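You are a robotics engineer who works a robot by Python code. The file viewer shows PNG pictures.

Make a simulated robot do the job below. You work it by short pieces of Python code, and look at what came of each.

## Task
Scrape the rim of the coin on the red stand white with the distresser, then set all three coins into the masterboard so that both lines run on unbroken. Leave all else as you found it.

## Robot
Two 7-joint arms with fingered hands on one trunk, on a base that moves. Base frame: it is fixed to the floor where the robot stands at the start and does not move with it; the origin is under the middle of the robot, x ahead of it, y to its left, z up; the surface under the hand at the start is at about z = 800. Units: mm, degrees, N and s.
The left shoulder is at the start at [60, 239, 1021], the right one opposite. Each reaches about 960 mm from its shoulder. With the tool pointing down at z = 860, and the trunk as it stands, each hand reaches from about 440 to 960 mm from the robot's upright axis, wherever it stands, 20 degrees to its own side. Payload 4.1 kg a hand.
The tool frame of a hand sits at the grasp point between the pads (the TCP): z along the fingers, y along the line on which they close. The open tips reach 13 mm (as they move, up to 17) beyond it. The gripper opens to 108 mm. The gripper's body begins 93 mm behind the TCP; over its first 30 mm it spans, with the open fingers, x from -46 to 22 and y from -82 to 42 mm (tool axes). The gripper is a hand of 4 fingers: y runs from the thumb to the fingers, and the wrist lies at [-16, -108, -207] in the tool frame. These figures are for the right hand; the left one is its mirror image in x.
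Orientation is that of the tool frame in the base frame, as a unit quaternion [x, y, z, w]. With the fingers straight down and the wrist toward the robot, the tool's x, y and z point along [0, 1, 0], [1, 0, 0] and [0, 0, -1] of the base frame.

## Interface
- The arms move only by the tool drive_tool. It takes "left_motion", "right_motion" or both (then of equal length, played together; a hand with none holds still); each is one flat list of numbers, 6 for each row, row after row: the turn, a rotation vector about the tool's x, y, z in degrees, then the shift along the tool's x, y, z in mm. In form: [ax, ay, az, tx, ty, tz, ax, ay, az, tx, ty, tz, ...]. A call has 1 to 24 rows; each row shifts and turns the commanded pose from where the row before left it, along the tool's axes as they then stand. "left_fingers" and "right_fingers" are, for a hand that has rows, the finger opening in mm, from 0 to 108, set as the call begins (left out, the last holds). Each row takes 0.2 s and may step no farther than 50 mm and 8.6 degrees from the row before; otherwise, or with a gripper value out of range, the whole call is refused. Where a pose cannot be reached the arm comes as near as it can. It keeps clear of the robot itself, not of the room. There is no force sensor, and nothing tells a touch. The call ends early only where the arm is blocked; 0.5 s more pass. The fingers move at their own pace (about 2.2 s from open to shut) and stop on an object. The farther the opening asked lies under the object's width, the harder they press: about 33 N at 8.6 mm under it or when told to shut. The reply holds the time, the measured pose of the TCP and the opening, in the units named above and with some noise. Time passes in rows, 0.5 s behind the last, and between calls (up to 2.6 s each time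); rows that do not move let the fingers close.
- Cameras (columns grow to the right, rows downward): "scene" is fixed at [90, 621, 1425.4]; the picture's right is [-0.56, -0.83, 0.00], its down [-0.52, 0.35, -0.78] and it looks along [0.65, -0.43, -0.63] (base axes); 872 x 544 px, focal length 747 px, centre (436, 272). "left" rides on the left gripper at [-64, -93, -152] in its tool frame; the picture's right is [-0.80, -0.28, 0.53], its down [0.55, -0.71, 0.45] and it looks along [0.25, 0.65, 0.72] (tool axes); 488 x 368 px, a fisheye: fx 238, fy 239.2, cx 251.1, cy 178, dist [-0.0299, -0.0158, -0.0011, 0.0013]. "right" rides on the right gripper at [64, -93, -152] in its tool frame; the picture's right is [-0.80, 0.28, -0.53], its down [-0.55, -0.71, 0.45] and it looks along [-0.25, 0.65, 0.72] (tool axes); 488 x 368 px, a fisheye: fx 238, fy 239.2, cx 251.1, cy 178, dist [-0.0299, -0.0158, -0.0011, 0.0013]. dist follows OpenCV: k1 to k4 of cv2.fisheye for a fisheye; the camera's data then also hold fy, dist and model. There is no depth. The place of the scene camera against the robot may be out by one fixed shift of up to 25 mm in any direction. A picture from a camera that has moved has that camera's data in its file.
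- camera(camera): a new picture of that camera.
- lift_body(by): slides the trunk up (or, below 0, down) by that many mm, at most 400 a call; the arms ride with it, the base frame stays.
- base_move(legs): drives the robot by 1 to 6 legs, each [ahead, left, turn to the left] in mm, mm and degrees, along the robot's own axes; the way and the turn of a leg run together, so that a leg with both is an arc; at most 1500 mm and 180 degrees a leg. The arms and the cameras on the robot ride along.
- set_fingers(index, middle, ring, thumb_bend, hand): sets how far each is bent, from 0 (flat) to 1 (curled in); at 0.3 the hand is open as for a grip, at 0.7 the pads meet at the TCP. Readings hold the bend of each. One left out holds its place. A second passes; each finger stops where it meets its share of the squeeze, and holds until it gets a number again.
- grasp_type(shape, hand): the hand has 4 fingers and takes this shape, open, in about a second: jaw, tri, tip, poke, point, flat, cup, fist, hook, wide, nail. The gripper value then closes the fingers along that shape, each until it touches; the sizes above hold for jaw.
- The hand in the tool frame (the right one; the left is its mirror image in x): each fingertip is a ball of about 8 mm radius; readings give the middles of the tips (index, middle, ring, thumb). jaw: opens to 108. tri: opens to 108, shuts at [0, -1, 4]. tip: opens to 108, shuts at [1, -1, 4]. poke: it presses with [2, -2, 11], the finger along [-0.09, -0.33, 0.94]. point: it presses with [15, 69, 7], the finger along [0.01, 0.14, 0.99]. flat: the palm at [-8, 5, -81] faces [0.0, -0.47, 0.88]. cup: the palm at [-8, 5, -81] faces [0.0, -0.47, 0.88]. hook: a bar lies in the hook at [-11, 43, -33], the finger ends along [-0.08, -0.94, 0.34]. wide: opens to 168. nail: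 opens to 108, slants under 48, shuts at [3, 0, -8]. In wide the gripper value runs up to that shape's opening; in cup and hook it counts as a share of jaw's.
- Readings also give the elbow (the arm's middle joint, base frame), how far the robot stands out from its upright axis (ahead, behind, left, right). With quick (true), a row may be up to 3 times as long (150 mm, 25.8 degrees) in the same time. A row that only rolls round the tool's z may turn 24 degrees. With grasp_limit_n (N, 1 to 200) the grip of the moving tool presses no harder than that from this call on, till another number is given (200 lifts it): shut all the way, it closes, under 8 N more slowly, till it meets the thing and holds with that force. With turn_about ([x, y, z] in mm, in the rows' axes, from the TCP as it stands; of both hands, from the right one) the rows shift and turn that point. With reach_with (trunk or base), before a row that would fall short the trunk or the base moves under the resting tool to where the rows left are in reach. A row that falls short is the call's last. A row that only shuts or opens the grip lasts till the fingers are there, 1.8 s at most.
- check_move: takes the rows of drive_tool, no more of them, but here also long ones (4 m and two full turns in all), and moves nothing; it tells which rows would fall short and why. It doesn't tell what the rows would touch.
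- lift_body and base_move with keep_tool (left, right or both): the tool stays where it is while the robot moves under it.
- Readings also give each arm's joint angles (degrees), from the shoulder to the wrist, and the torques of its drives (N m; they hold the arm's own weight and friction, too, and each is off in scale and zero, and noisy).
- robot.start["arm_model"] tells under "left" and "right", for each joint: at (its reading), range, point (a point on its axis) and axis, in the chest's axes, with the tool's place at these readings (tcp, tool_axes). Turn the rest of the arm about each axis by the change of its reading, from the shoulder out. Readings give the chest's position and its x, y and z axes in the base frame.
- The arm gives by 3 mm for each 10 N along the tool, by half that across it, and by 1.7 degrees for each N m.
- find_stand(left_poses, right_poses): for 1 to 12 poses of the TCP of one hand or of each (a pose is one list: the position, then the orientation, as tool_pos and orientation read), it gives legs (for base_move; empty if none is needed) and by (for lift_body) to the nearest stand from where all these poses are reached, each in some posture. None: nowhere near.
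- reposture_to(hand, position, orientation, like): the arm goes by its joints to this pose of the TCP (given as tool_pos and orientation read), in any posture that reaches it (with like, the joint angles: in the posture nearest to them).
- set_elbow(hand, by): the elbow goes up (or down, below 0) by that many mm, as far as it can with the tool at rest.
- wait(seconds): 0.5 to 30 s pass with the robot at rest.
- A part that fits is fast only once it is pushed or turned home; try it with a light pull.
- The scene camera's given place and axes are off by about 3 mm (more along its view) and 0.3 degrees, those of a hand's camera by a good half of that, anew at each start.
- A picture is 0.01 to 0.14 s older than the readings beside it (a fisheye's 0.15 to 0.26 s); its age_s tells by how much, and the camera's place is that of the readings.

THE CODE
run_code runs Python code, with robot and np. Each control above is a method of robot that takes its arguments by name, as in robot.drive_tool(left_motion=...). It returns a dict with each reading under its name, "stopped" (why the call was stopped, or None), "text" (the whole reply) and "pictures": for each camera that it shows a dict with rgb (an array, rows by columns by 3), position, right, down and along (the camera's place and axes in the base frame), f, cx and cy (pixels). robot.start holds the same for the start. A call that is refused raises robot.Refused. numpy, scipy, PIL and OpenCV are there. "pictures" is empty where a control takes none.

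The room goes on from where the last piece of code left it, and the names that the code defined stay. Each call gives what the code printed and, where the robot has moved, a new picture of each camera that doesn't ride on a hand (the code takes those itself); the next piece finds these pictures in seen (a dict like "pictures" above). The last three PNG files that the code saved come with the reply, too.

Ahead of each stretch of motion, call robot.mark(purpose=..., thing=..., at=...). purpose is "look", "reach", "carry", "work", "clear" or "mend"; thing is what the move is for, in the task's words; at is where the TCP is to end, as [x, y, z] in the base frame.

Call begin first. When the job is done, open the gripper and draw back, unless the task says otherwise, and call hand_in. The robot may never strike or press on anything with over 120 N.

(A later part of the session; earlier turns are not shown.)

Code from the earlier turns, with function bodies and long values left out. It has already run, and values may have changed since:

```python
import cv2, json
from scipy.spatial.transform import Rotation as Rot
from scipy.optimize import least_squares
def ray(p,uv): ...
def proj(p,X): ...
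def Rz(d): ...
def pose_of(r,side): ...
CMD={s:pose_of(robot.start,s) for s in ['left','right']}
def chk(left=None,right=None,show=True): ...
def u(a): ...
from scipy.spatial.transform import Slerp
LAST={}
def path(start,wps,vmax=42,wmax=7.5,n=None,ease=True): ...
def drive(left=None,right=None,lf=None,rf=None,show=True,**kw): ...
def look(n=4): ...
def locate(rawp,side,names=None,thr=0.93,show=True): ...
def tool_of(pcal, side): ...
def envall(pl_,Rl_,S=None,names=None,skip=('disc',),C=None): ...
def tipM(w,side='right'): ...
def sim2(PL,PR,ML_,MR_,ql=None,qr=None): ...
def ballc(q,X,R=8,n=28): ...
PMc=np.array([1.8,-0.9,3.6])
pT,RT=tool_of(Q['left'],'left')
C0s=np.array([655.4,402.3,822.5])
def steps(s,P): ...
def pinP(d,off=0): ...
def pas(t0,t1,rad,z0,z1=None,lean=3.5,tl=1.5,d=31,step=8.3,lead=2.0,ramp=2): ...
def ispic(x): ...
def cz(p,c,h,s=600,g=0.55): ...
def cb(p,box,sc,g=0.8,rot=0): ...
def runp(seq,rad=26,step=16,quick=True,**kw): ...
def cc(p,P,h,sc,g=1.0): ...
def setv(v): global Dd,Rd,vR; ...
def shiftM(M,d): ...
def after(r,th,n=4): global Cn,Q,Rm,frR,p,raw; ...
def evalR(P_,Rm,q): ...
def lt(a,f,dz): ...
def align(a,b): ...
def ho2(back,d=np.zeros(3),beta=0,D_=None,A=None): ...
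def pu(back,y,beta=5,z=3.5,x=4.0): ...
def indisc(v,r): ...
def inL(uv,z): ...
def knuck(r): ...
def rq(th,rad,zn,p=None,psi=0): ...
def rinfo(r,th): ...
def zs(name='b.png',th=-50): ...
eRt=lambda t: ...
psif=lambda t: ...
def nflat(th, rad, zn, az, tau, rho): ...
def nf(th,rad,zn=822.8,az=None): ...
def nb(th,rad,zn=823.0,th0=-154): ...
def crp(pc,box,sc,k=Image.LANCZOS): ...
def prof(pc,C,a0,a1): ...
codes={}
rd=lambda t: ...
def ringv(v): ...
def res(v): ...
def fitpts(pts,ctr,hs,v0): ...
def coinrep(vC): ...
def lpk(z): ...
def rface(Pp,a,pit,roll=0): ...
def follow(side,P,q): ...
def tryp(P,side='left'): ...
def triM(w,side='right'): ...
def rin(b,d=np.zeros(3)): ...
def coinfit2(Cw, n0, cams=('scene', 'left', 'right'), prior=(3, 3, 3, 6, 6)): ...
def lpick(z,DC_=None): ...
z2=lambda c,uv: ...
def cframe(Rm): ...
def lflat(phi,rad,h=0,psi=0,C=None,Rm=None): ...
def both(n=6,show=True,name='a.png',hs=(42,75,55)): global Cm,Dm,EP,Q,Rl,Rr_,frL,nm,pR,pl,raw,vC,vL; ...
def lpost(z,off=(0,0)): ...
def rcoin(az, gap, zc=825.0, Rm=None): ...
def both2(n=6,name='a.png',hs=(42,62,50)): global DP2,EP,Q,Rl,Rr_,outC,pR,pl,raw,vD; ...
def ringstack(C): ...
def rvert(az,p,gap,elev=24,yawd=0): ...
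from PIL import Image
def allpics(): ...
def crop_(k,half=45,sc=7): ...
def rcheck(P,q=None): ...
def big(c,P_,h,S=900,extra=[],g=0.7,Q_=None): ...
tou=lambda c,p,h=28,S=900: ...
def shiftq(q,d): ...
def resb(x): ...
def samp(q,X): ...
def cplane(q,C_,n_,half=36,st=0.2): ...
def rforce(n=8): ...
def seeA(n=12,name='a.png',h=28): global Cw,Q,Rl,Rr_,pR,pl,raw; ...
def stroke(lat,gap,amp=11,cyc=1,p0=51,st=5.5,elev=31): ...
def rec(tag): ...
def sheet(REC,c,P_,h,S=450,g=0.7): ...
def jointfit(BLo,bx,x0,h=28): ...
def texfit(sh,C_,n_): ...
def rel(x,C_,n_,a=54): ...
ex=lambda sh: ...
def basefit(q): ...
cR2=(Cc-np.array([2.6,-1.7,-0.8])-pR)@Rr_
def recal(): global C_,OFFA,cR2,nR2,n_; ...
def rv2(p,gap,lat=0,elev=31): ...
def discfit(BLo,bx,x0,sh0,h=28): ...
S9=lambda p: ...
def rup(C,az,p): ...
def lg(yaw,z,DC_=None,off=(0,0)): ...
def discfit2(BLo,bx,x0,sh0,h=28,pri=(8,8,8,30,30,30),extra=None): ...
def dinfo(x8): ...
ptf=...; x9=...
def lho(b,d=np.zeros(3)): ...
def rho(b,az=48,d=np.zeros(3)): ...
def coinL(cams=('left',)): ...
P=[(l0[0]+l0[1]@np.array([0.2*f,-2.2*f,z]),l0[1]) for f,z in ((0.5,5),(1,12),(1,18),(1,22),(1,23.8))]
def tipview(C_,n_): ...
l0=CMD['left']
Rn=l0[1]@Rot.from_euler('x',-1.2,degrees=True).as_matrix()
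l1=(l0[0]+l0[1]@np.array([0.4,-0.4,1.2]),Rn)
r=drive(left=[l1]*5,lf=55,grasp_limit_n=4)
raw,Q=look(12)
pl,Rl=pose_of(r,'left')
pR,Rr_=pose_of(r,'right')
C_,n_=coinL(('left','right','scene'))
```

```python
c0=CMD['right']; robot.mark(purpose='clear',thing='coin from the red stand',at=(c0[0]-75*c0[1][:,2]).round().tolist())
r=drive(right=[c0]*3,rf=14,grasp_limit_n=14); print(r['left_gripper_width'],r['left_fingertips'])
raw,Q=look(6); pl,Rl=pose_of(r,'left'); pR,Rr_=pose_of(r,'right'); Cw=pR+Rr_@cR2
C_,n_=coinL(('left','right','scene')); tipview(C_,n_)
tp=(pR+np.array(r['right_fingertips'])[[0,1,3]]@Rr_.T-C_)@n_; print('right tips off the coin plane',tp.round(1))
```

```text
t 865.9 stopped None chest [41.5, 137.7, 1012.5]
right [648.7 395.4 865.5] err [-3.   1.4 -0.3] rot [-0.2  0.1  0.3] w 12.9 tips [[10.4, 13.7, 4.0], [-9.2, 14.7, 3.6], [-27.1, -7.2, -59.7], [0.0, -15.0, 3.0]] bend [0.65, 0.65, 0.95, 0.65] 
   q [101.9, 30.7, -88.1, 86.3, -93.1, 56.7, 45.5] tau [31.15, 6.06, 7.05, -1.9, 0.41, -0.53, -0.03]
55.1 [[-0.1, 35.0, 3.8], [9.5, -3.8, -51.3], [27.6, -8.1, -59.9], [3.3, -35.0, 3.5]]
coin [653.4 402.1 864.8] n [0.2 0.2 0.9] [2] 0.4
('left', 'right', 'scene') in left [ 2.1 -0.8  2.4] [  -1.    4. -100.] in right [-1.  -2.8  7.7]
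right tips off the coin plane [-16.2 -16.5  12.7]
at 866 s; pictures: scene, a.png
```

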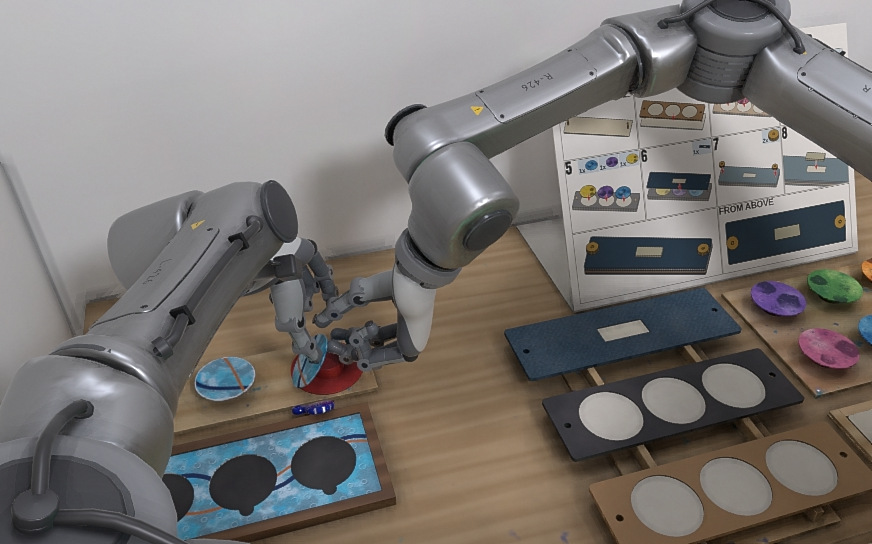

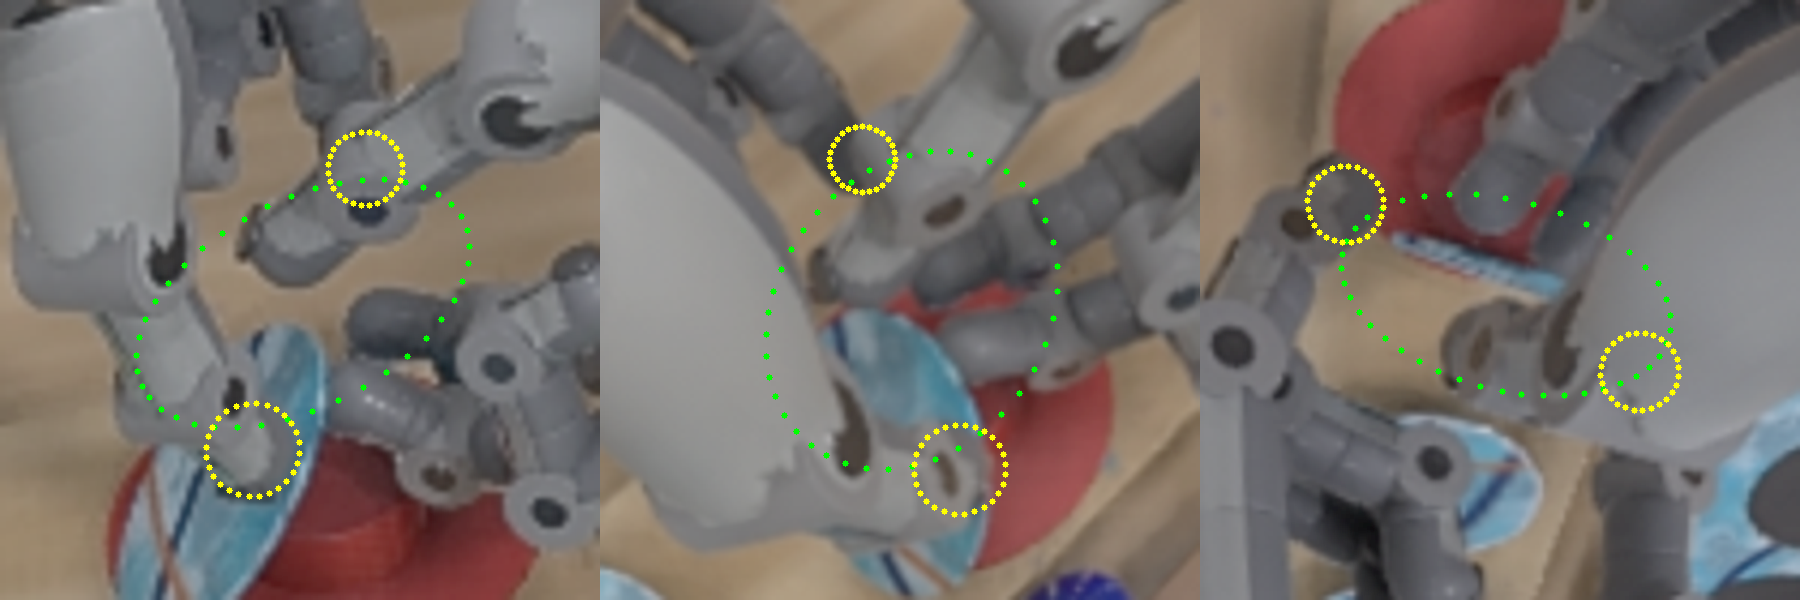

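```python
raw,Q=look(12)
Pc=np.array([655,425,832.])
ims=[big(c,Pc,h_,900) for c,h_ in (('scene',45),('left',70),('right',70))]; bx3={c:b for c,(_,b) in zip(('scene','left','right'),ims)}
Image.fromarray(np.hstack([ims[0][0],ims[1][0]])).save('a.png'); Image.fromarray(ims[2][0]).save('b.png')
```

```text
at 866 s; pictures: a.png, b.png
```

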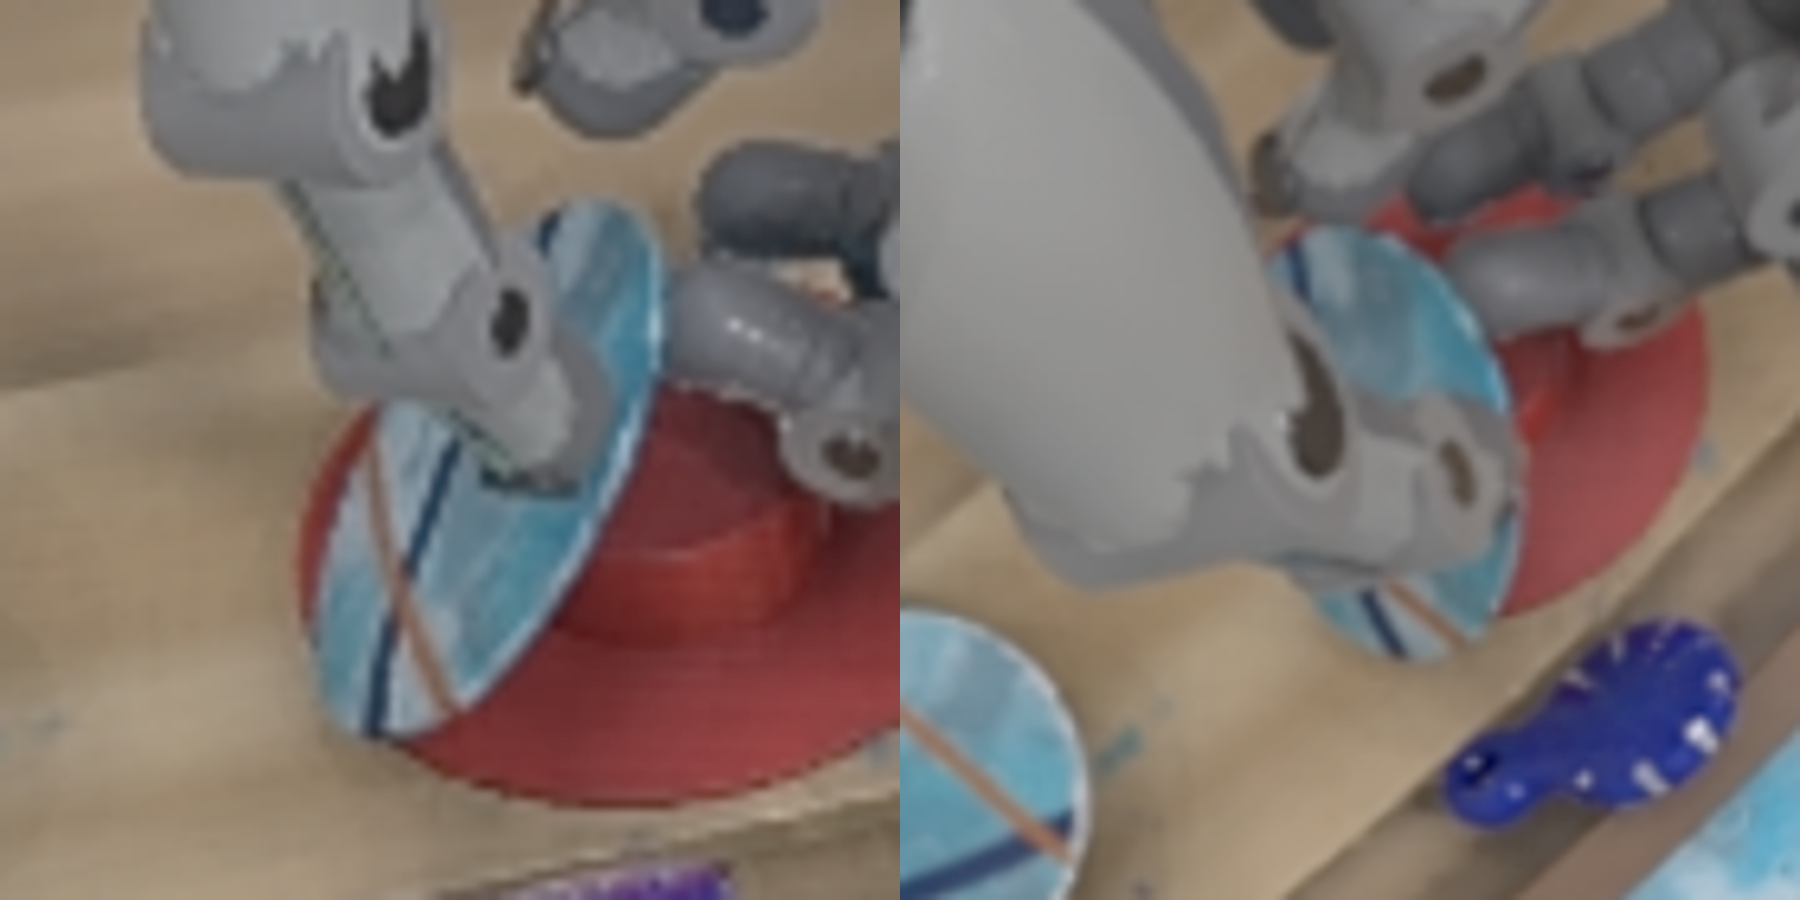

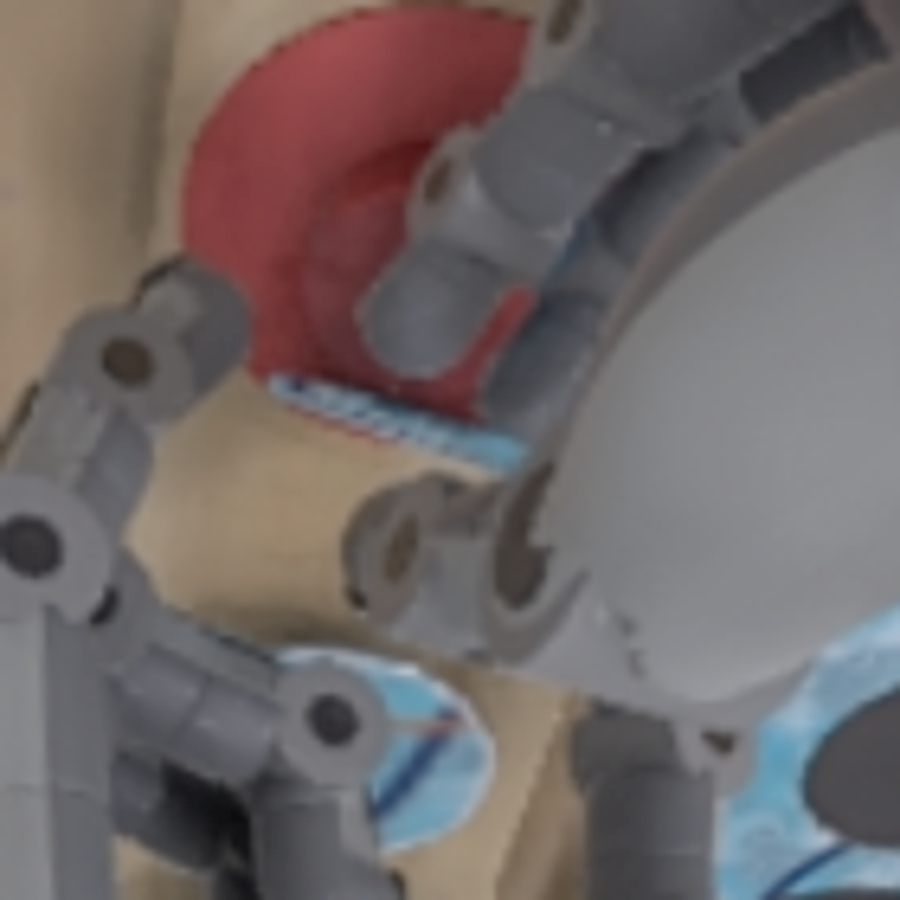

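```python
pts={'scene':[(600,200),(560,210),(655,260),(660,360),(630,470),(580,565),(520,655),(455,712),(385,738),(335,715),(315,640),(330,530),(375,420)],
     'left':[(430,228),(500,255),(570,320),(610,410),(622,510),(605,600),(565,648),(510,660),(450,630),(405,585),(375,250)]}
hh={'scene':45,'left':70,'right':70}
def fitpts2(pts,bx,hh,v0):
    RAY={c:ray(Q[c],np.array(pts[c],float)*2*hh[c]/900-0.5+np.array(bx[c][:2])) for c in pts}
    def res(v):
        n=Rot.from_rotvec(np.radians([v[3],v[4],0])).as_matrix()[:,2]; o=[]
        for c,d in RAY.items():
            P_=Q[c]['position']; t=((v[:3]-P_)@n)/(d@n); o.append(np.linalg.norm(P_+t[:,None]*d-v[:3],axis=1)-31.9)
        return np.concatenate(o)
    s=least_squares(res,v0,loss='soft_l1'); n=Rot.from_rotvec(np.radians([s.x[3],s.x[4],0])).as_matrix()[:,2]; print(s.x.round(1),np.abs(s.fun).mean().round(2),n.round(2)); return s.x[:3],n
C_,n_=fitpts2(pts,bx3,hh,np.array([650,425,830,-45,-10.]))
def coinrep(C_,n_):
    dn=np.array([0,0,-1.]); dn=dn-(dn@n_)*n_; dn/=np.linalg.norm(dn); lo=C_+31.75*dn; hi=C_-31.75*dn
    print('tilt %.0f az of normal %.0f'%(np.degrees(np.arccos(n_[2])),np.degrees(np.arctan2(n_[1],n_[0]))),'low',lo.round(1),'r %.1f'%np.linalg.norm(lo[:2]-C0s[:2]),'high',hi.round(1))
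    E=np.array([np.r_[C0s[:2],821.5]+18.5*u(a) for a in range(0,360,3)]); dd=(E-C_)@n_; k=dd.argmax(); print('post edge off the plane %.1f'%dd[k],'at',E[k].round(1),'from centre %.1f'%np.linalg.norm(E[k]-C_))
    r=LAST['r']
    for s in ('left','right'):
        p,Rm=pose_of(r,s)
        for nm,i in (('index',0),('middle',1),('thumb',3)):
            X=p+Rm@np.array(r[s+'_fingertips'][i]); h=(X-C_)@n_; print(s,nm,X.round(1),'off plane %.1f radial %.1f'%(h,np.linalg.norm(X-C_-h*n_)))
coinrep(C_,n_)
```

```text
[656.4 422.2 827.1 -43.5  20.1] 0.73 [0.3 0.7 0.7]
tilt 48 az of normal 65 low [665.4 441.5 803.6] r 40.5 high [647.5 402.9 850.7]
post edge off the plane -3.8 at [662.9 419.2 821.5] from centre 9.1
left index [678.7 376.6 865.8] off plane 2.1 radial 63.8
left middle [665.  423.4 913.3] off plane 61.2 radial 61.3
left thumb [628.3 425.2 861.7] off plane 16.4 radial 41.5
right index [654.7 387.  851.2] off plane -8.2 radial 41.9
right middle [639.7 399.6 850.9] off plane -4.5 radial 36.5
right thumb [655.  401.9 877.8] off plane 19.8 radial 50.9
at 866 s; pictures: none, as the robot has not moved
```

```python
pts['right']=[(272,381),(330,383),(420,407),(520,442),(300,402),(400,440),(510,468)]
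def fitimg(pts,bx,hh,v0,floor=None):
    UV={c:np.array(pts[c],float)*2*hh[c]/900-0.5+np.array(bx[c][:2]) for c in pts}; A=np.radians(np.arange(0,360,1.))
    def res(v):
        B=Rot.from_rotvec(np.radians([v[3],v[4],0])).as_matrix(); o=[]
        ring=v[:3]+31.75*(np.cos(A)[:,None]*B[:,0]+np.sin(A)[:,None]*B[:,1])
        for i,c in enumerate(UV):
            q=shiftq(Q[c],v[5+3*i:8+3*i]); e=proj(q,ring); 
            d=np.array([-cv2.pointPolygonTest((e*50).astype(np.float32),(float(p[0]*50),float(p[1]*50)),True)/50 for p in UV[c]]); o.append((d-0.5)/0.5)
        lo=ring[:,2].min()
        return np.r_[np.concatenate(o),v[5:]/0.8,[] if floor is None else [(lo-floor)/0.7]]
    s=least_squares(res,np.r_[v0,np.zeros(3*len(UV))],loss='soft_l1',diff_step=None,x_scale=1.0,jac=lambda v:np.array([(res(v+0.05*np.eye(len(v))[k])-res(v-0.05*np.eye(len(v))[k]))/0.1 for k in range(len(v))]).T)
    n=Rot.from_rotvec(np.radians([s.x[3],s.x[4],0])).as_matrix()[:,2]; print(s.x.round(1),np.abs(s.fun).mean().round(2)); return s.x[:3],n
for fl in (None,807.5):
    C_,n_=fitimg(pts,bx3,hh,np.array([655,422,830,-45,15.]),fl); coinrep(C_,n_)
e1=np.cross(n_,[1.,0,0]); e1/=np.linalg.norm(e1); e2=np.cross(n_,e1); ring=np.array([C_+31.75*(np.cos(a)*e1+np.sin(a)*e2) for a in np.arange(0,6.28,0.15)])
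Image.fromarray(np.hstack([big(c,Pc,hh[c],600,extra=[(ring,(0,255,0))])[0] for c in hh])).save('a.png')
```

```text
[655.6 422.9 828.8 -44.2  21.2   0.2   0.8   0.2  -0.2  -0.4  -0.   -0.   -0.2  -0.2] 0.65
tilt 49 az of normal 64 low [664.6 441.7 804.9] r 40.4 high [646.6 404.2 852.8]
post edge off the plane -5.0 at [663.8 418.8 821.5] from centre 11.8
left index [678.7 376.6 865.8] off plane 0.2 radial 63.6
left middle [665.  423.4 913.3] off plane 58.7 radial 61.4
left thumb [628.3 425.2 861.7] off plane 14.2 radial 40.3
right index [654.7 387.  851.2] off plane -10.1 radial 41.1
right middle [639.7 399.6 850.9] off plane -6.6 radial 35.2
right thumb [655.  401.9 877.8] off plane 17.6 radial 50.3
[654.6 422.9 830.4 -44.2  21.3   0.4   0.4   0.4  -0.7  -0.7   0.2   0.2   0.2   0.2] 0.73
tilt 49 az of normal 64 low [663.6 441.6 806.5] r 40.2 high [645.6 404.1 854.4]
post edge off the plane -5.6 at [663.8 418.8 821.5] from centre 13.4
left index [678.7 376.6 865.8] off plane -0.5 radial 63.0
left middle [665.  423.4 913.3] off plane 58.0 radial 60.1
left thumb [628.3 425.2 861.7] off plane 13.4 radial 38.6
right index [654.7 387.  851.2] off plane -10.8 radial 40.0
right middle [639.7 399.6 850.9] off plane -7.3 radial 33.6
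right thumb [655.  401.9 877.8] off plane 16.9 radial 49.0
at 866 s; pictures: a.png
```

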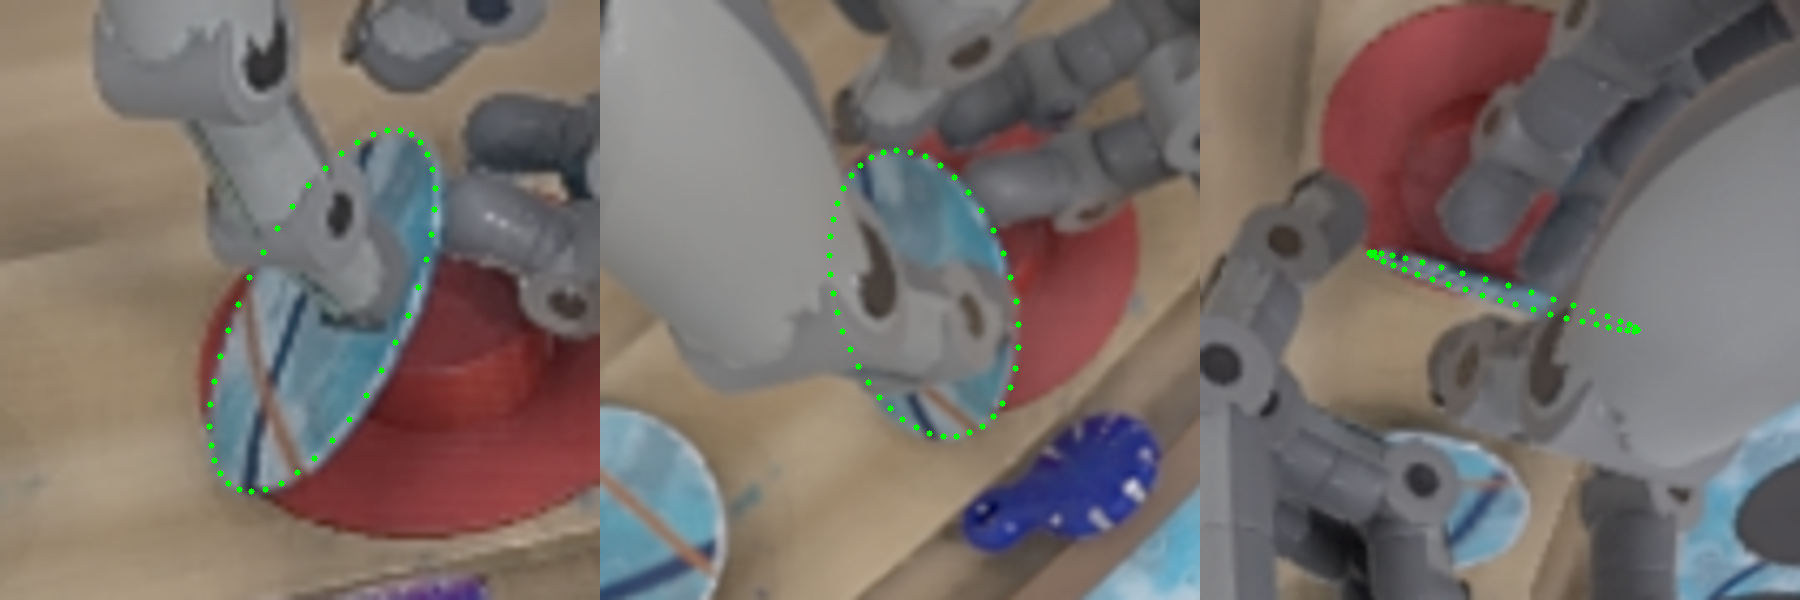

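```python
c0=CMD['right']; robot.mark(purpose='mend',thing='coin from the red stand, leaning on the fingers',at=(c0[0]-75*c0[1][:,2]).round().tolist())
P=[(c0[0]-b*c0[1][:,2],c0[1]) for b in (14,38,60,72,75)]
r=drive(right=P)
raw,Q=look(8); pl,Rl=pose_of(r,'left'); pR,Rr_=pose_of(r,'right')
ims=[big(c,Pc,h_,600) for c,h_ in (('scene',45),('left',70),('right',70))]
Image.fromarray(np.hstack([a for a,_ in ims])).save('a.png')
```

```text
t 867.3 stopped None chest [41.1, 138.2, 1014.2]
right [602.1 344.3 897.8] err [-4.1  0.9  0.5] rot [-0.1  0.2  0.2] w 12.9 tips [[10.4, 13.7, 4.0], [-9.2, 14.7, 3.6], [-27.1, -7.2, -59.7], [0.0, -15.0, 3.0]] bend [0.65, 0.65, 0.95, 0.65] 
   q [105.6, 38.6, -87.7, 100.8, -93.4, 58.4, 53.3] tau [27.75, 5.04, 6.69, -1.84, 0.42, -0.57, -0.17]
at 867 s; pictures: scene, a.png
```

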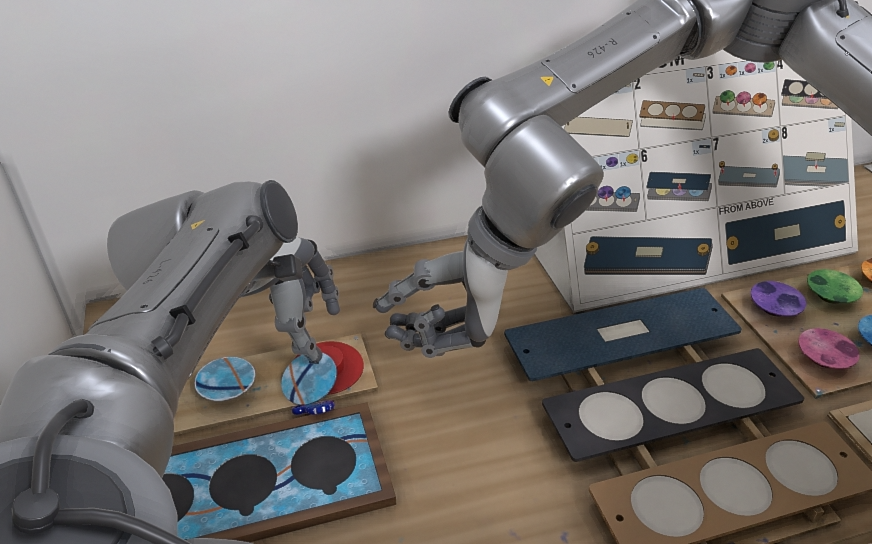

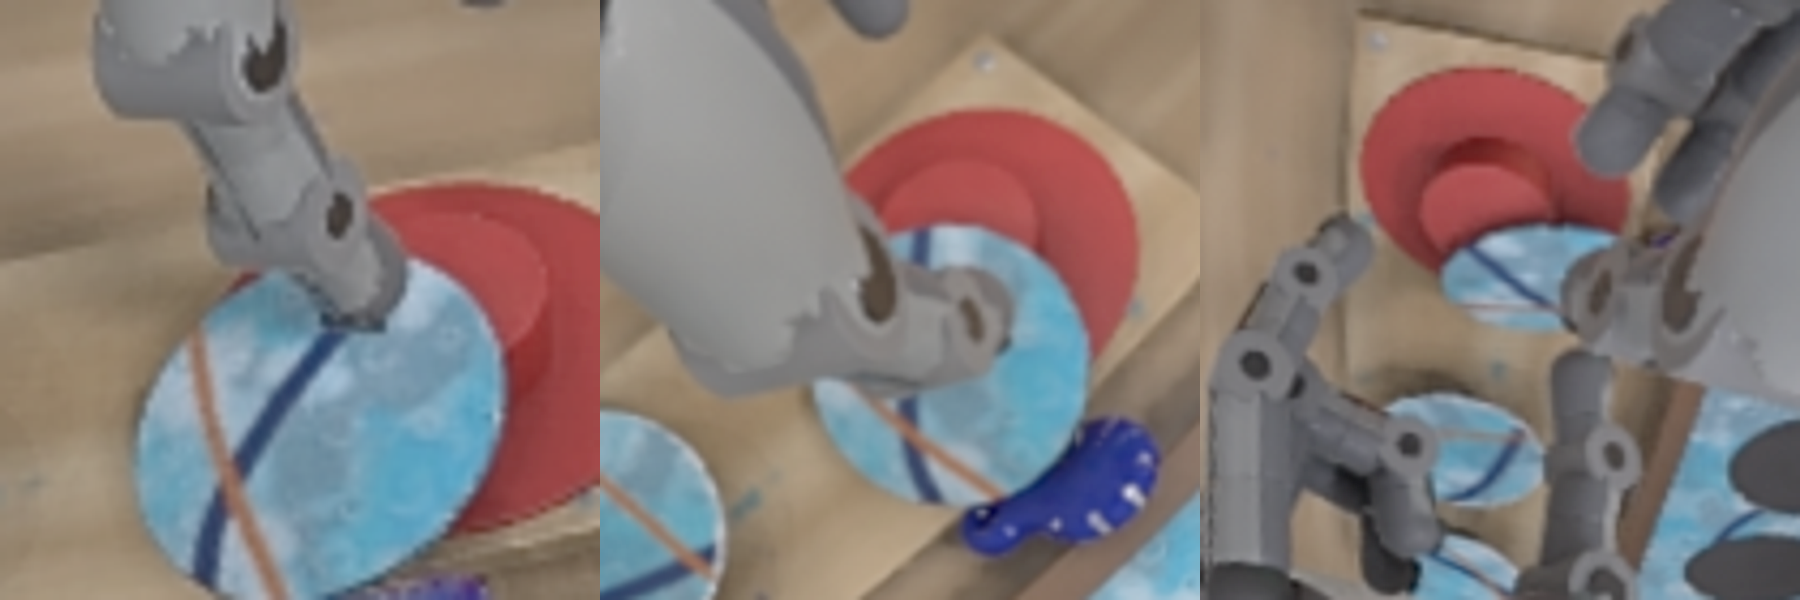

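```python
raw,Q=look(10)
for c in ('left','right'): Q[c]=locate(raw[c],c,show=False)
n0=np.cos(np.radians(20))*np.array([0,0,1.])+np.sin(np.radians(20))*u(112)
C_,n_,_=coinfit2(np.array([641,434,816.]),n0,prior=(6,6,4,10,10)); C_,n_,_=coinfit2(C_,n_,prior=(3,3,3,6,6)); coinrep(C_,n_)
e1=np.cross(n_,[1.,0,0]); e1/=np.linalg.norm(e1); e2=np.cross(n_,e1); ring=np.array([C_+n_+31.75*(np.cos(a)*e1+np.sin(a)*e2) for a in np.arange(0,6.28,0.15)])
Image.fromarray(np.hstack([big(c,C_,hh[c],600,extra=[(ring,(0,255,0))])[0] for c in hh])).save('a.png')
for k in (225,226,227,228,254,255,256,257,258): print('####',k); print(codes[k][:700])
```

```text
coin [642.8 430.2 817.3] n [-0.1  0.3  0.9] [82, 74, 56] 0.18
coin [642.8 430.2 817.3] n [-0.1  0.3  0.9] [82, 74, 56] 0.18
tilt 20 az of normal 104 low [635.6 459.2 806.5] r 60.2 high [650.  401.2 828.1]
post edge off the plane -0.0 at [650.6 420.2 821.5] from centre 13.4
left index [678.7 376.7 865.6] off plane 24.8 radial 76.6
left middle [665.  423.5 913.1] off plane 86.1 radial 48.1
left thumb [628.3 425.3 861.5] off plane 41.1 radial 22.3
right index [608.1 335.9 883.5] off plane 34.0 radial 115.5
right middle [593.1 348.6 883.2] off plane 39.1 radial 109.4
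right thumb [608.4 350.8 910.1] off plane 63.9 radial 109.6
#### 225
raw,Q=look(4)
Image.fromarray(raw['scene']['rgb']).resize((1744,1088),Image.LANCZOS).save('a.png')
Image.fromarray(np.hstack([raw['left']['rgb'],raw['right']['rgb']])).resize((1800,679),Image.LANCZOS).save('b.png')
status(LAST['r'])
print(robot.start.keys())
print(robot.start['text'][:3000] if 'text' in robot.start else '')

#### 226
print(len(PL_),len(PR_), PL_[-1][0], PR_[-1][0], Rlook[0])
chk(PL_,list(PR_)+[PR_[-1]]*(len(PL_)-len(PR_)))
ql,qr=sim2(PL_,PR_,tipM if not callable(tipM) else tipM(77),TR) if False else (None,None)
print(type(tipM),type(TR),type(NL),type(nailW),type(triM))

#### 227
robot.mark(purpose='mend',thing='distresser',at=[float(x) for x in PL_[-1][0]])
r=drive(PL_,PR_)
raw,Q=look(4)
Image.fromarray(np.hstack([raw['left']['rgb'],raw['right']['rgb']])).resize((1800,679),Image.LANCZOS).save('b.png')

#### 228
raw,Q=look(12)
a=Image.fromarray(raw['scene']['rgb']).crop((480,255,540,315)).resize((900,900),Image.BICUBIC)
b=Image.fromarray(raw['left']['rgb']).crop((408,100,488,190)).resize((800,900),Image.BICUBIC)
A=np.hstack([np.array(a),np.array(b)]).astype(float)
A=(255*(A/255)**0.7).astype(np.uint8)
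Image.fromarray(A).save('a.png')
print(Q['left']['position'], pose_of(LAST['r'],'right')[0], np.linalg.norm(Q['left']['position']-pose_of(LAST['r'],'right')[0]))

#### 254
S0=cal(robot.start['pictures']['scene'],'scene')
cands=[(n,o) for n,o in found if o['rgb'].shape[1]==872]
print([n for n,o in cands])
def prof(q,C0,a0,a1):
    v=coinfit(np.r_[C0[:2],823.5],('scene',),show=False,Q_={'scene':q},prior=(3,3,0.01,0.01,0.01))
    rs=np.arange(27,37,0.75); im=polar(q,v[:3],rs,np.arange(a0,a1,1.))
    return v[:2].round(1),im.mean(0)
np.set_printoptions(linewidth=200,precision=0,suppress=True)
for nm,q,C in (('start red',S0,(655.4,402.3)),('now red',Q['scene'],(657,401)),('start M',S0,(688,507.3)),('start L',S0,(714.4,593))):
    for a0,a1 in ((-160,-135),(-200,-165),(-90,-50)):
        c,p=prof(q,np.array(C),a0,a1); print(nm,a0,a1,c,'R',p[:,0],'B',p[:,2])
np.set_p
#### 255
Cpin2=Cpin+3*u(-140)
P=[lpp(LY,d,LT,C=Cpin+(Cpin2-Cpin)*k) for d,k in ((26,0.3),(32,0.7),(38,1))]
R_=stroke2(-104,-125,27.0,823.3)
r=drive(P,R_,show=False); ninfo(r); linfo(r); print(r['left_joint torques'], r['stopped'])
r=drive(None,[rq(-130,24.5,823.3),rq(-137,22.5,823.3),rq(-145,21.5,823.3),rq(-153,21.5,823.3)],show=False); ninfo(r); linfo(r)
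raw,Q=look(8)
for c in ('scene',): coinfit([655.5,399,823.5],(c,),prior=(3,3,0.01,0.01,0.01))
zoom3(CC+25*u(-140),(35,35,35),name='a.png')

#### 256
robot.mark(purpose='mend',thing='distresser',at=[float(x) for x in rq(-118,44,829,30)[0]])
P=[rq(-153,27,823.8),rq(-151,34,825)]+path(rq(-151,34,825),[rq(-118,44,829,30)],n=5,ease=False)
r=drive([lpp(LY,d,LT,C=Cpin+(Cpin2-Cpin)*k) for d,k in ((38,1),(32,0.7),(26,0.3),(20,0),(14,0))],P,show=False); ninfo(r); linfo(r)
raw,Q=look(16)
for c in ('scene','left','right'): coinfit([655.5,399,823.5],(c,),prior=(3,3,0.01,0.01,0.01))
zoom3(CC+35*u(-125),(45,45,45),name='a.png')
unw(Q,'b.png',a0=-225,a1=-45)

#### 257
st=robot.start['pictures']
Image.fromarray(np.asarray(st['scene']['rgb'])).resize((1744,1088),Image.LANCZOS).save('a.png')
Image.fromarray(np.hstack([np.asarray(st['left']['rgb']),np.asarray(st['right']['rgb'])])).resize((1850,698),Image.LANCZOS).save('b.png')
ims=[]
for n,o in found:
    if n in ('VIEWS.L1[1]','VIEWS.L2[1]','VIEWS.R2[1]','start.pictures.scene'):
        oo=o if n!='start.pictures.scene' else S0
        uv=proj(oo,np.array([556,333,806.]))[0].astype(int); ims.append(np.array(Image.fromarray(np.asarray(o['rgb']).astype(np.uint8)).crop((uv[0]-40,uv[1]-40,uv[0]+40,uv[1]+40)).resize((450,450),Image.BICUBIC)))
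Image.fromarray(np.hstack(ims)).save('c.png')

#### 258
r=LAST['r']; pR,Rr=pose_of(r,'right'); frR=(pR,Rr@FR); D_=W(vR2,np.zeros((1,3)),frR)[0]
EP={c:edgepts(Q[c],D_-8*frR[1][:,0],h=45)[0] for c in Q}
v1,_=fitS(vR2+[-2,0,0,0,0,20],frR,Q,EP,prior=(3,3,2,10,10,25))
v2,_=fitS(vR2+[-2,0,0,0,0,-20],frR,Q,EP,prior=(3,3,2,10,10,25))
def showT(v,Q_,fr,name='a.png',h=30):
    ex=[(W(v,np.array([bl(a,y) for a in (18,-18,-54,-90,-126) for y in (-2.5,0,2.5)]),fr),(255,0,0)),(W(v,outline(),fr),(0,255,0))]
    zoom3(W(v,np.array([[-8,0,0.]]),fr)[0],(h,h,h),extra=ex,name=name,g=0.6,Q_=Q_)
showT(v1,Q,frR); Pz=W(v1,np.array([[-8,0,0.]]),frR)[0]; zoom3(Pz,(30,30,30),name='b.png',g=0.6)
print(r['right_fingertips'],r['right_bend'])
at 867 s; pictures: a.png
```

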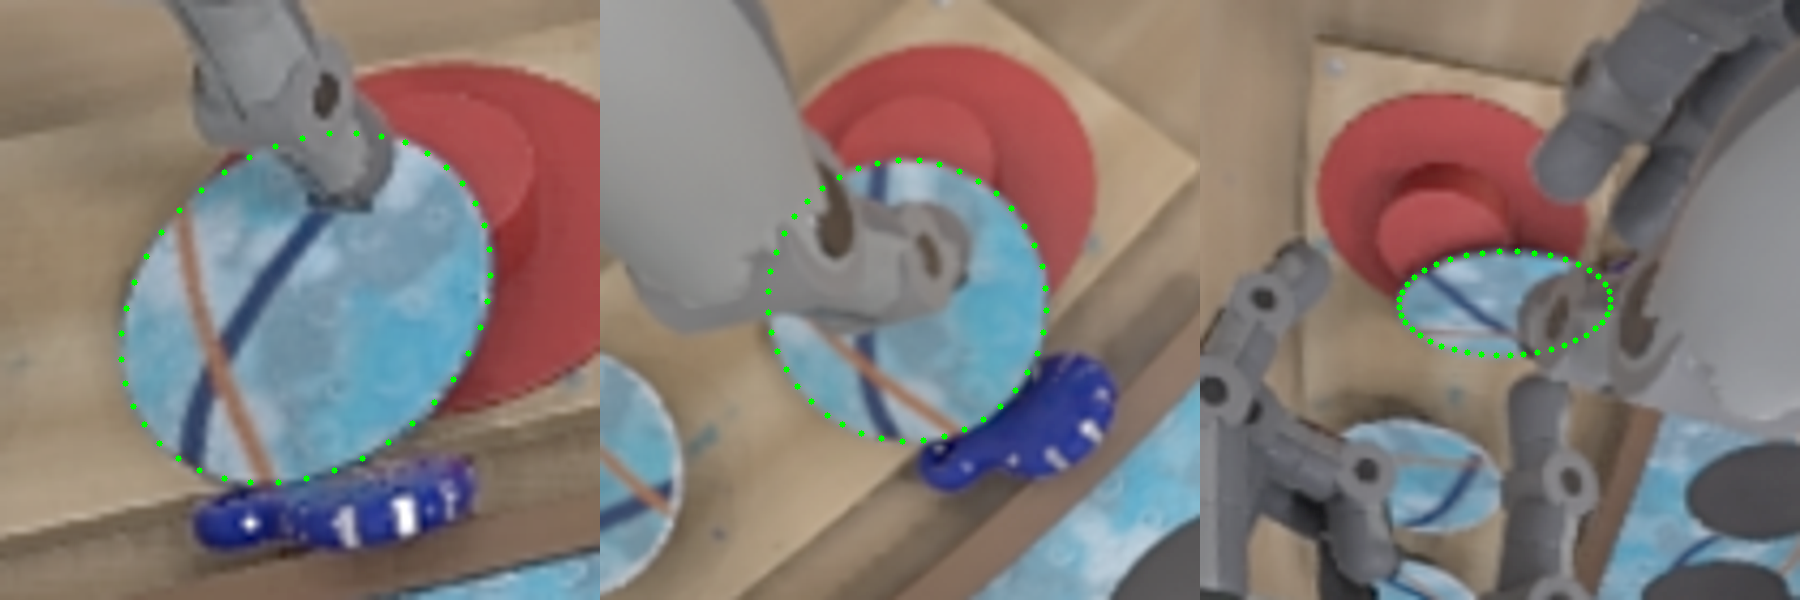

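```python
Cl,nl=C_.copy(),n_.copy()
def lco(C,n,yaw,b,e=np.array([0.8,-0.2,0.3])):
    y=u(yaw)-(u(yaw)@n)*n; y/=np.linalg.norm(y); z=-n; Rm=np.stack([np.cross(y,z),y,z],1)@Rot.from_euler('x',-1.3,degrees=True).as_matrix()
    return C-Rm@(PMc+[0,0,b])-e,Rm
for yaw in (14,20,26):
    P_,Rm=lco(Cl,nl,yaw,0); ti=P_+Rm@[0,43.5,4.5]; tt=P_+Rm@[4.5,-44.5,2.5]
    Dp=np.array([ptf(x9,a,14.7,z) for a in range(-150,151,10) for z in (-3,3)])
    print(yaw,ti.round(1),tt.round(1),'thumb-disc %.1f'%(np.linalg.norm(Dp-tt,axis=1).min()-8.5),envall(P_,Rm,tipM(74,'left')[1],tipM(74,'left')[0],skip=(),C=np.array([900,900,0.])))
YP=21; l0=CMD['left']
PLs=path(l0,[(l0[0]+[-2,12,4],Slerp([0,1],Rot.from_matrix([l0[1],lco(Cl,nl,YP,0)[1]]))(0.5).as_matrix()),lco(Cl,nl,YP,34)],n=12)
Gr=(np.array([590,215,925.]),CMD['right'][1]); PRs=path(CMD['right'],[Gr],n=7)
print(steps('left',PLs),steps('right',PRs)); _=sim2(PLs[1::2],(PRs+[Gr]*5)[1::2],tipM(76,'left'),triM(14)); _=chk(left=PLs,right=PRs+[Gr]*5)
```

```text
14 [685.5 439.6 817.7] [599.1 422.4 816.2] thumb-disc -4.4 (np.float64(1.5), 'frame', 'thumb')
20 [684.5 443.5 816.2] [600.  418.4 817.7] thumb-disc -0.2 (np.float64(3.0), 'plank', 'index')
26 [683.  447.4 814.7] [601.3 414.6 819.1] thumb-disc 3.7 (np.float64(1.5), 'plank', 'index')
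(np.float64(6.1), np.float64(8.1)) (np.float64(0.0), np.float64(25.5))
0 e 0 0 m 42 40 hh 89.5 index thumb env 35.6 coinR 47.0 album card 165 tab 241 wall 132 arms 334
1 e 0 0 m 35 33 hh 140.9 index thumb env 37.9 coinR 53.4 album card 165 tab 243 wall 141 arms 370
2 e 0 0 m 26 28 hh 186.1 thumb index env 38.1 coinR 62.8 album card 167 tab 244 wall 153 arms 398
3 e 0 0 m 26 27 hh 186.4 cam thumb env 36.1 coinR 64.6 album card 168 tab 241 wall 139 arms 392
4 e 0 0 m 22 27 hh 176.0 cam thumb env 33.9 coinR 64.6 album card 168 tab 234 wall 130 arms 379
5 e 0 0 m 21 27 hh 171.1 cam thumb env 25.2 coinM 64.6 album card 168 tab 229 wall 128 arms 372
every row is in reach
left fingertips at the last pose, as now bent (base frame): [[674.0, 452.0, 850.0], [628.0, 464.0, 899.0], [618.0, 481.0, 901.0], [607.0, 430.0, 851.0]]
right fingertips at the last pose, as now bent (base frame): [[593.0, 208.0, 911.0], [578.0, 220.0, 910.0], [533.0, 196.0, 958.0], [593.0, 223.0, 938.0]]
at 867 s; pictures: scene
```

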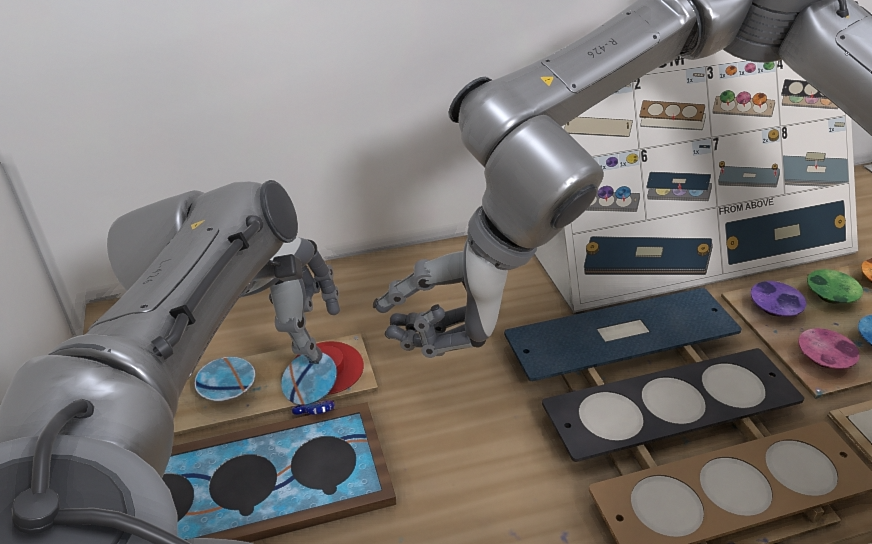

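```python
YP=24; l0=CMD['left']
PLs=path(l0,[(l0[0]+[-2,12,4],Slerp([0,1],Rot.from_matrix([l0[1],lco(Cl,nl,YP,0)[1]]))(0.5).as_matrix()),lco(Cl,nl,YP,34),lco(Cl,nl,YP,9)],n=15,vmax=12)
print(steps('left',PLs))
robot.mark(purpose='mend',thing='coin from the red stand, leaning on the post',at=lco(Cl,nl,YP,0)[0].round().tolist())
r=drive(left=PLs,right=PRs,lf=74)
raw,Q=look(10); pl,Rl=pose_of(r,'left'); pR,Rr_=pose_of(r,'right')
def coinL2(C0,n0,cams):
    C_,n_,v_=coinfit2(C0,n0,cams,prior=(2,2,2,1.5,1.5)); print(cams,'in left',((C_-pl)@Rl).round(1),(n_@Rl*100).round()); return C_,n_
for cams in (('left',),('right',),('left','right')): C_,n_=coinL2(Cl,nl,cams)
tipview(C_,n_)
```

```text
(np.float64(6.1), np.float64(9.2))
t 870.8 stopped None chest [41.0, 136.9, 1013.2]
left [643.9 432.8 830.4] err [ 1.7 -0.5  1. ] rot [-0.2 -0.3 -0.1] w 75.5 tips [[-0.3, 45.2, 3.5], [9.5, -3.8, -51.3], [27.6, -8.1, -59.9], [5.3, -44.7, 3.3]] bend [0.42, 0.93, 0.95, 0.42] 
   q [99.7, 68.1, -111.4, 123.1, 45.6, -44.6, 118.3] tau [20.43, 4.8, 10.74, -1.77, -1.13, -0.11, 0.11]
right [585.9 216.4 924.8] err [-4.1  1.4 -0.2] rot [-0.1  0.1  0.3] w 12.9 tips [[10.4, 13.7, 4.0], [-9.2, 14.7, 3.6], [-27.1, -7.2, -59.7], [0.0, -15.0, 3.0]] bend [0.65, 0.65, 0.95, 0.65] 
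   q [104.9, 59.1, -86.9, 118.0, -90.8, 58.6, 49.4] tau [24.93, 4.08, 5.58, -1.59, 0.52, -0.56, -0.09]
coin [646.3 429.5 813.5] n [-0.1  0.3  0.9] [75] 0.08
('left',) in left [ 2.   1.5 17.2] [   0.   -0. -100.]
coin [644.6 430.9 819.1] n [-0.   0.2  1. ] [19] 0.05
('right',) in left [ 2.   0.2 11.3] [-18.  -0. -98.]
coin [645.1 429.3 815.8] n [-0.1  0.3  0.9] [74, 18] 0.11
('left', 'right') in left [ 1.5  0.2 15. ] [  -0.    2. -100.]
at 871 s; pictures: scene, a.png
```

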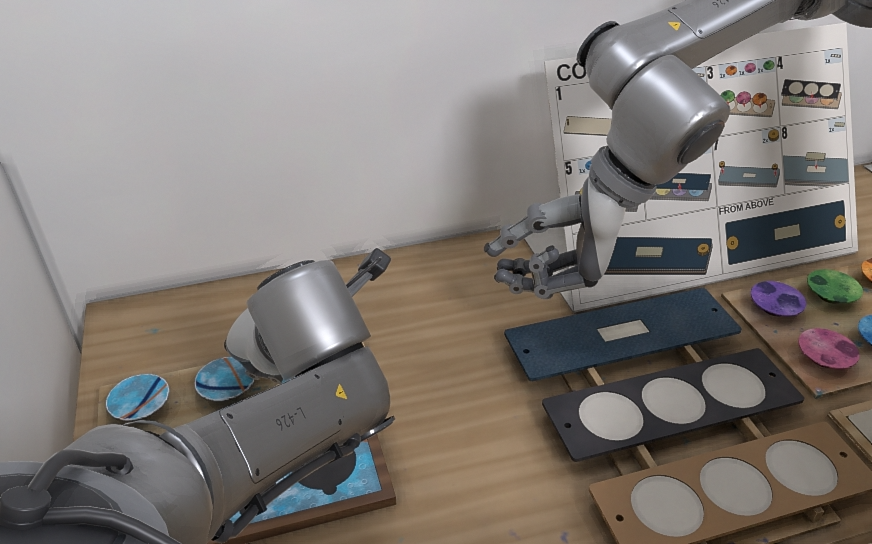

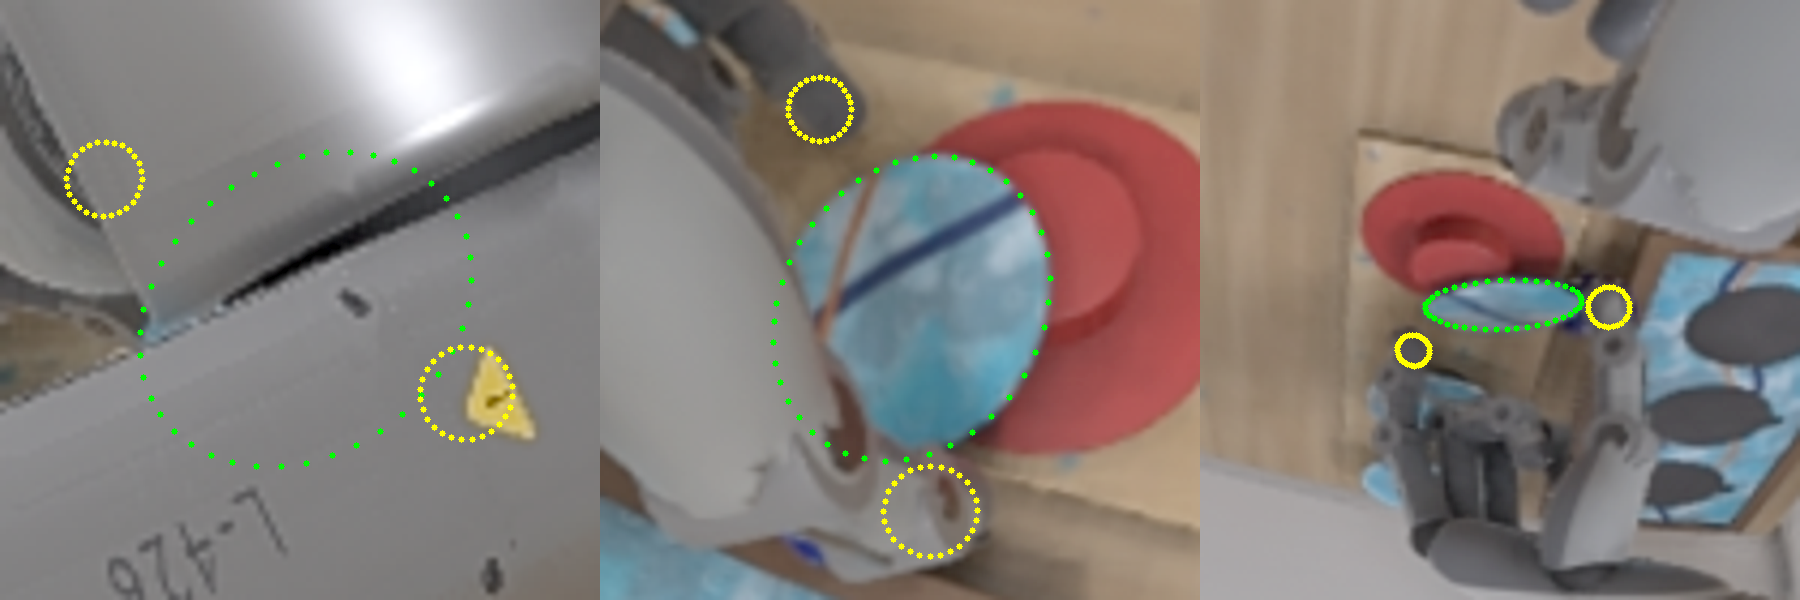

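```python
def truepose():
    global pT,RT
    for c in ('left','right'): Q[c]=locate(raw[c],c)
    pT,RT=tool_of(Q['left'],'left'); print('true-read',(pT-pl).round(1),'coin in left (known place)',((Cl-pT)@RT).round(1),(nl@RT*100).round())
truepose()
for cams in (('left',),('left','right')):
    C_,n_,_=coinfit2(Cl,nl,cams,prior=(2,2,2,1.5,1.5)); print(((C_-pT)@RT).round(1))
```

```text
left n 5 rms 0.12 corr [-0.8  0.5 -1.2 -0.1 -0.2  0.1]
right n 7 rms 0.21 corr [ 2.1  0.7  1.3 -0.2  0.1  0. ]
true-read [-0.4 -1.2 -0.2] coin in left (known place) [ 3.4 -0.8 12.5] [  -0.    2. -100.]
coin [644.3 430.7 814.7] n [-0.1  0.3  0.9] [76] 0.09
[ 4.1  0.9 15. ]
coin [643.6 430.6 815.9] n [-0.1  0.3  0.9] [74, 22] 0.11
[ 3.8  0.2 13.8]
at 871 s; pictures: none, as the robot has not moved
```

```python
l0=CMD['left']
P=[(l0[0]+l0[1]@np.array([1.4*f,0.3*f,z]),l0[1]) for f,z in ((0.6,3),(1,6.5),(1,9.2))]
r=drive(left=P,lf=72,grasp_limit_n=4)
raw,Q=look(8); pl,Rl=pose_of(r,'left'); truepose(); d=(Cl-pT)@RT
if abs(d[2]-3.6)<1.1 and abs(d[0]-1.8)<2:
    r=drive(left=[CMD['left']]*6,lf=55,grasp_limit_n=4); raw,Q=look(8); pl,Rl=pose_of(r,'left'); truepose()
C_,n_,_=coinfit2(Cl,nl,('left','right'),prior=(2,2,2,3,3)); pl,Rl=pT,RT; tipview(C_,n_)
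```

```text
t 871.7 stopped None chest [41.3, 136.8, 1014.5]
left [645.4 430.  820.6] err [ 2.5 -1.6  0.3] rot [-0.3 -0.3 -0.1] w 73.1 tips [[0.7, 43.5, 4.0], [9.5, -3.8, -51.3], [27.6, -8.1, -59.9], [5.5, -44.2, 2.9]] bend [0.43, 0.93, 0.95, 0.42] 
   q [99.1, 67.2, -112.4, 122.7, 43.5, -44.2, 120.0] tau [20.92, 3.89, 10.9, -1.56, -0.91, -0.1, 0.03]
left n 4 rms 0.05 corr [-0.   0.  -1.1 -0.1 -0.1  0. ]
right n 7 rms 0.21 corr [ 2.3  0.8  1.2 -0.2  0.1  0. ]
true-read [-1.5 -0.8  1. ] coin in left (known place) [ 2.8 -0.4  3.6] [  -0.    2. -100.]
t 873.8 stopped None chest [41.4, 136.8, 1014.5]
left [645.4 430.1 820.6] err [ 2.5 -1.5  0.3] rot [-0.3 -0.3 -0.1] w 55.7 tips [[0.5, 34.6, 4.1], [9.5, -3.8, -51.3], [27.6, -8.1, -59.9], [2.7, -34.5, 2.0]] bend [0.49, 0.93, 0.95, 0.49] 
   q [99.1, 67.2, -112.4, 122.7, 43.5, -44.1, 120.0] tau [20.53, 4.59, 10.69, -1.7, -1.03, -0.17, 0.09]
left n 5 rms 0.53 corr [ 0.4  0.4 -0.4 -0.1 -0.2 -0.1]
right n 8 rms 0.19 corr [ 2.1  0.6  1.3 -0.2  0.1  0.1]
true-read [-1.4 -1.   0.3] coin in left (known place) [ 2.6 -0.5  2.9] [  -0.    2. -100.]
coin [644.4 443.4 819.6] n [-0.3  0.1  1. ] [49, 9] 0.09
at 874 s; pictures: scene, a.png
```

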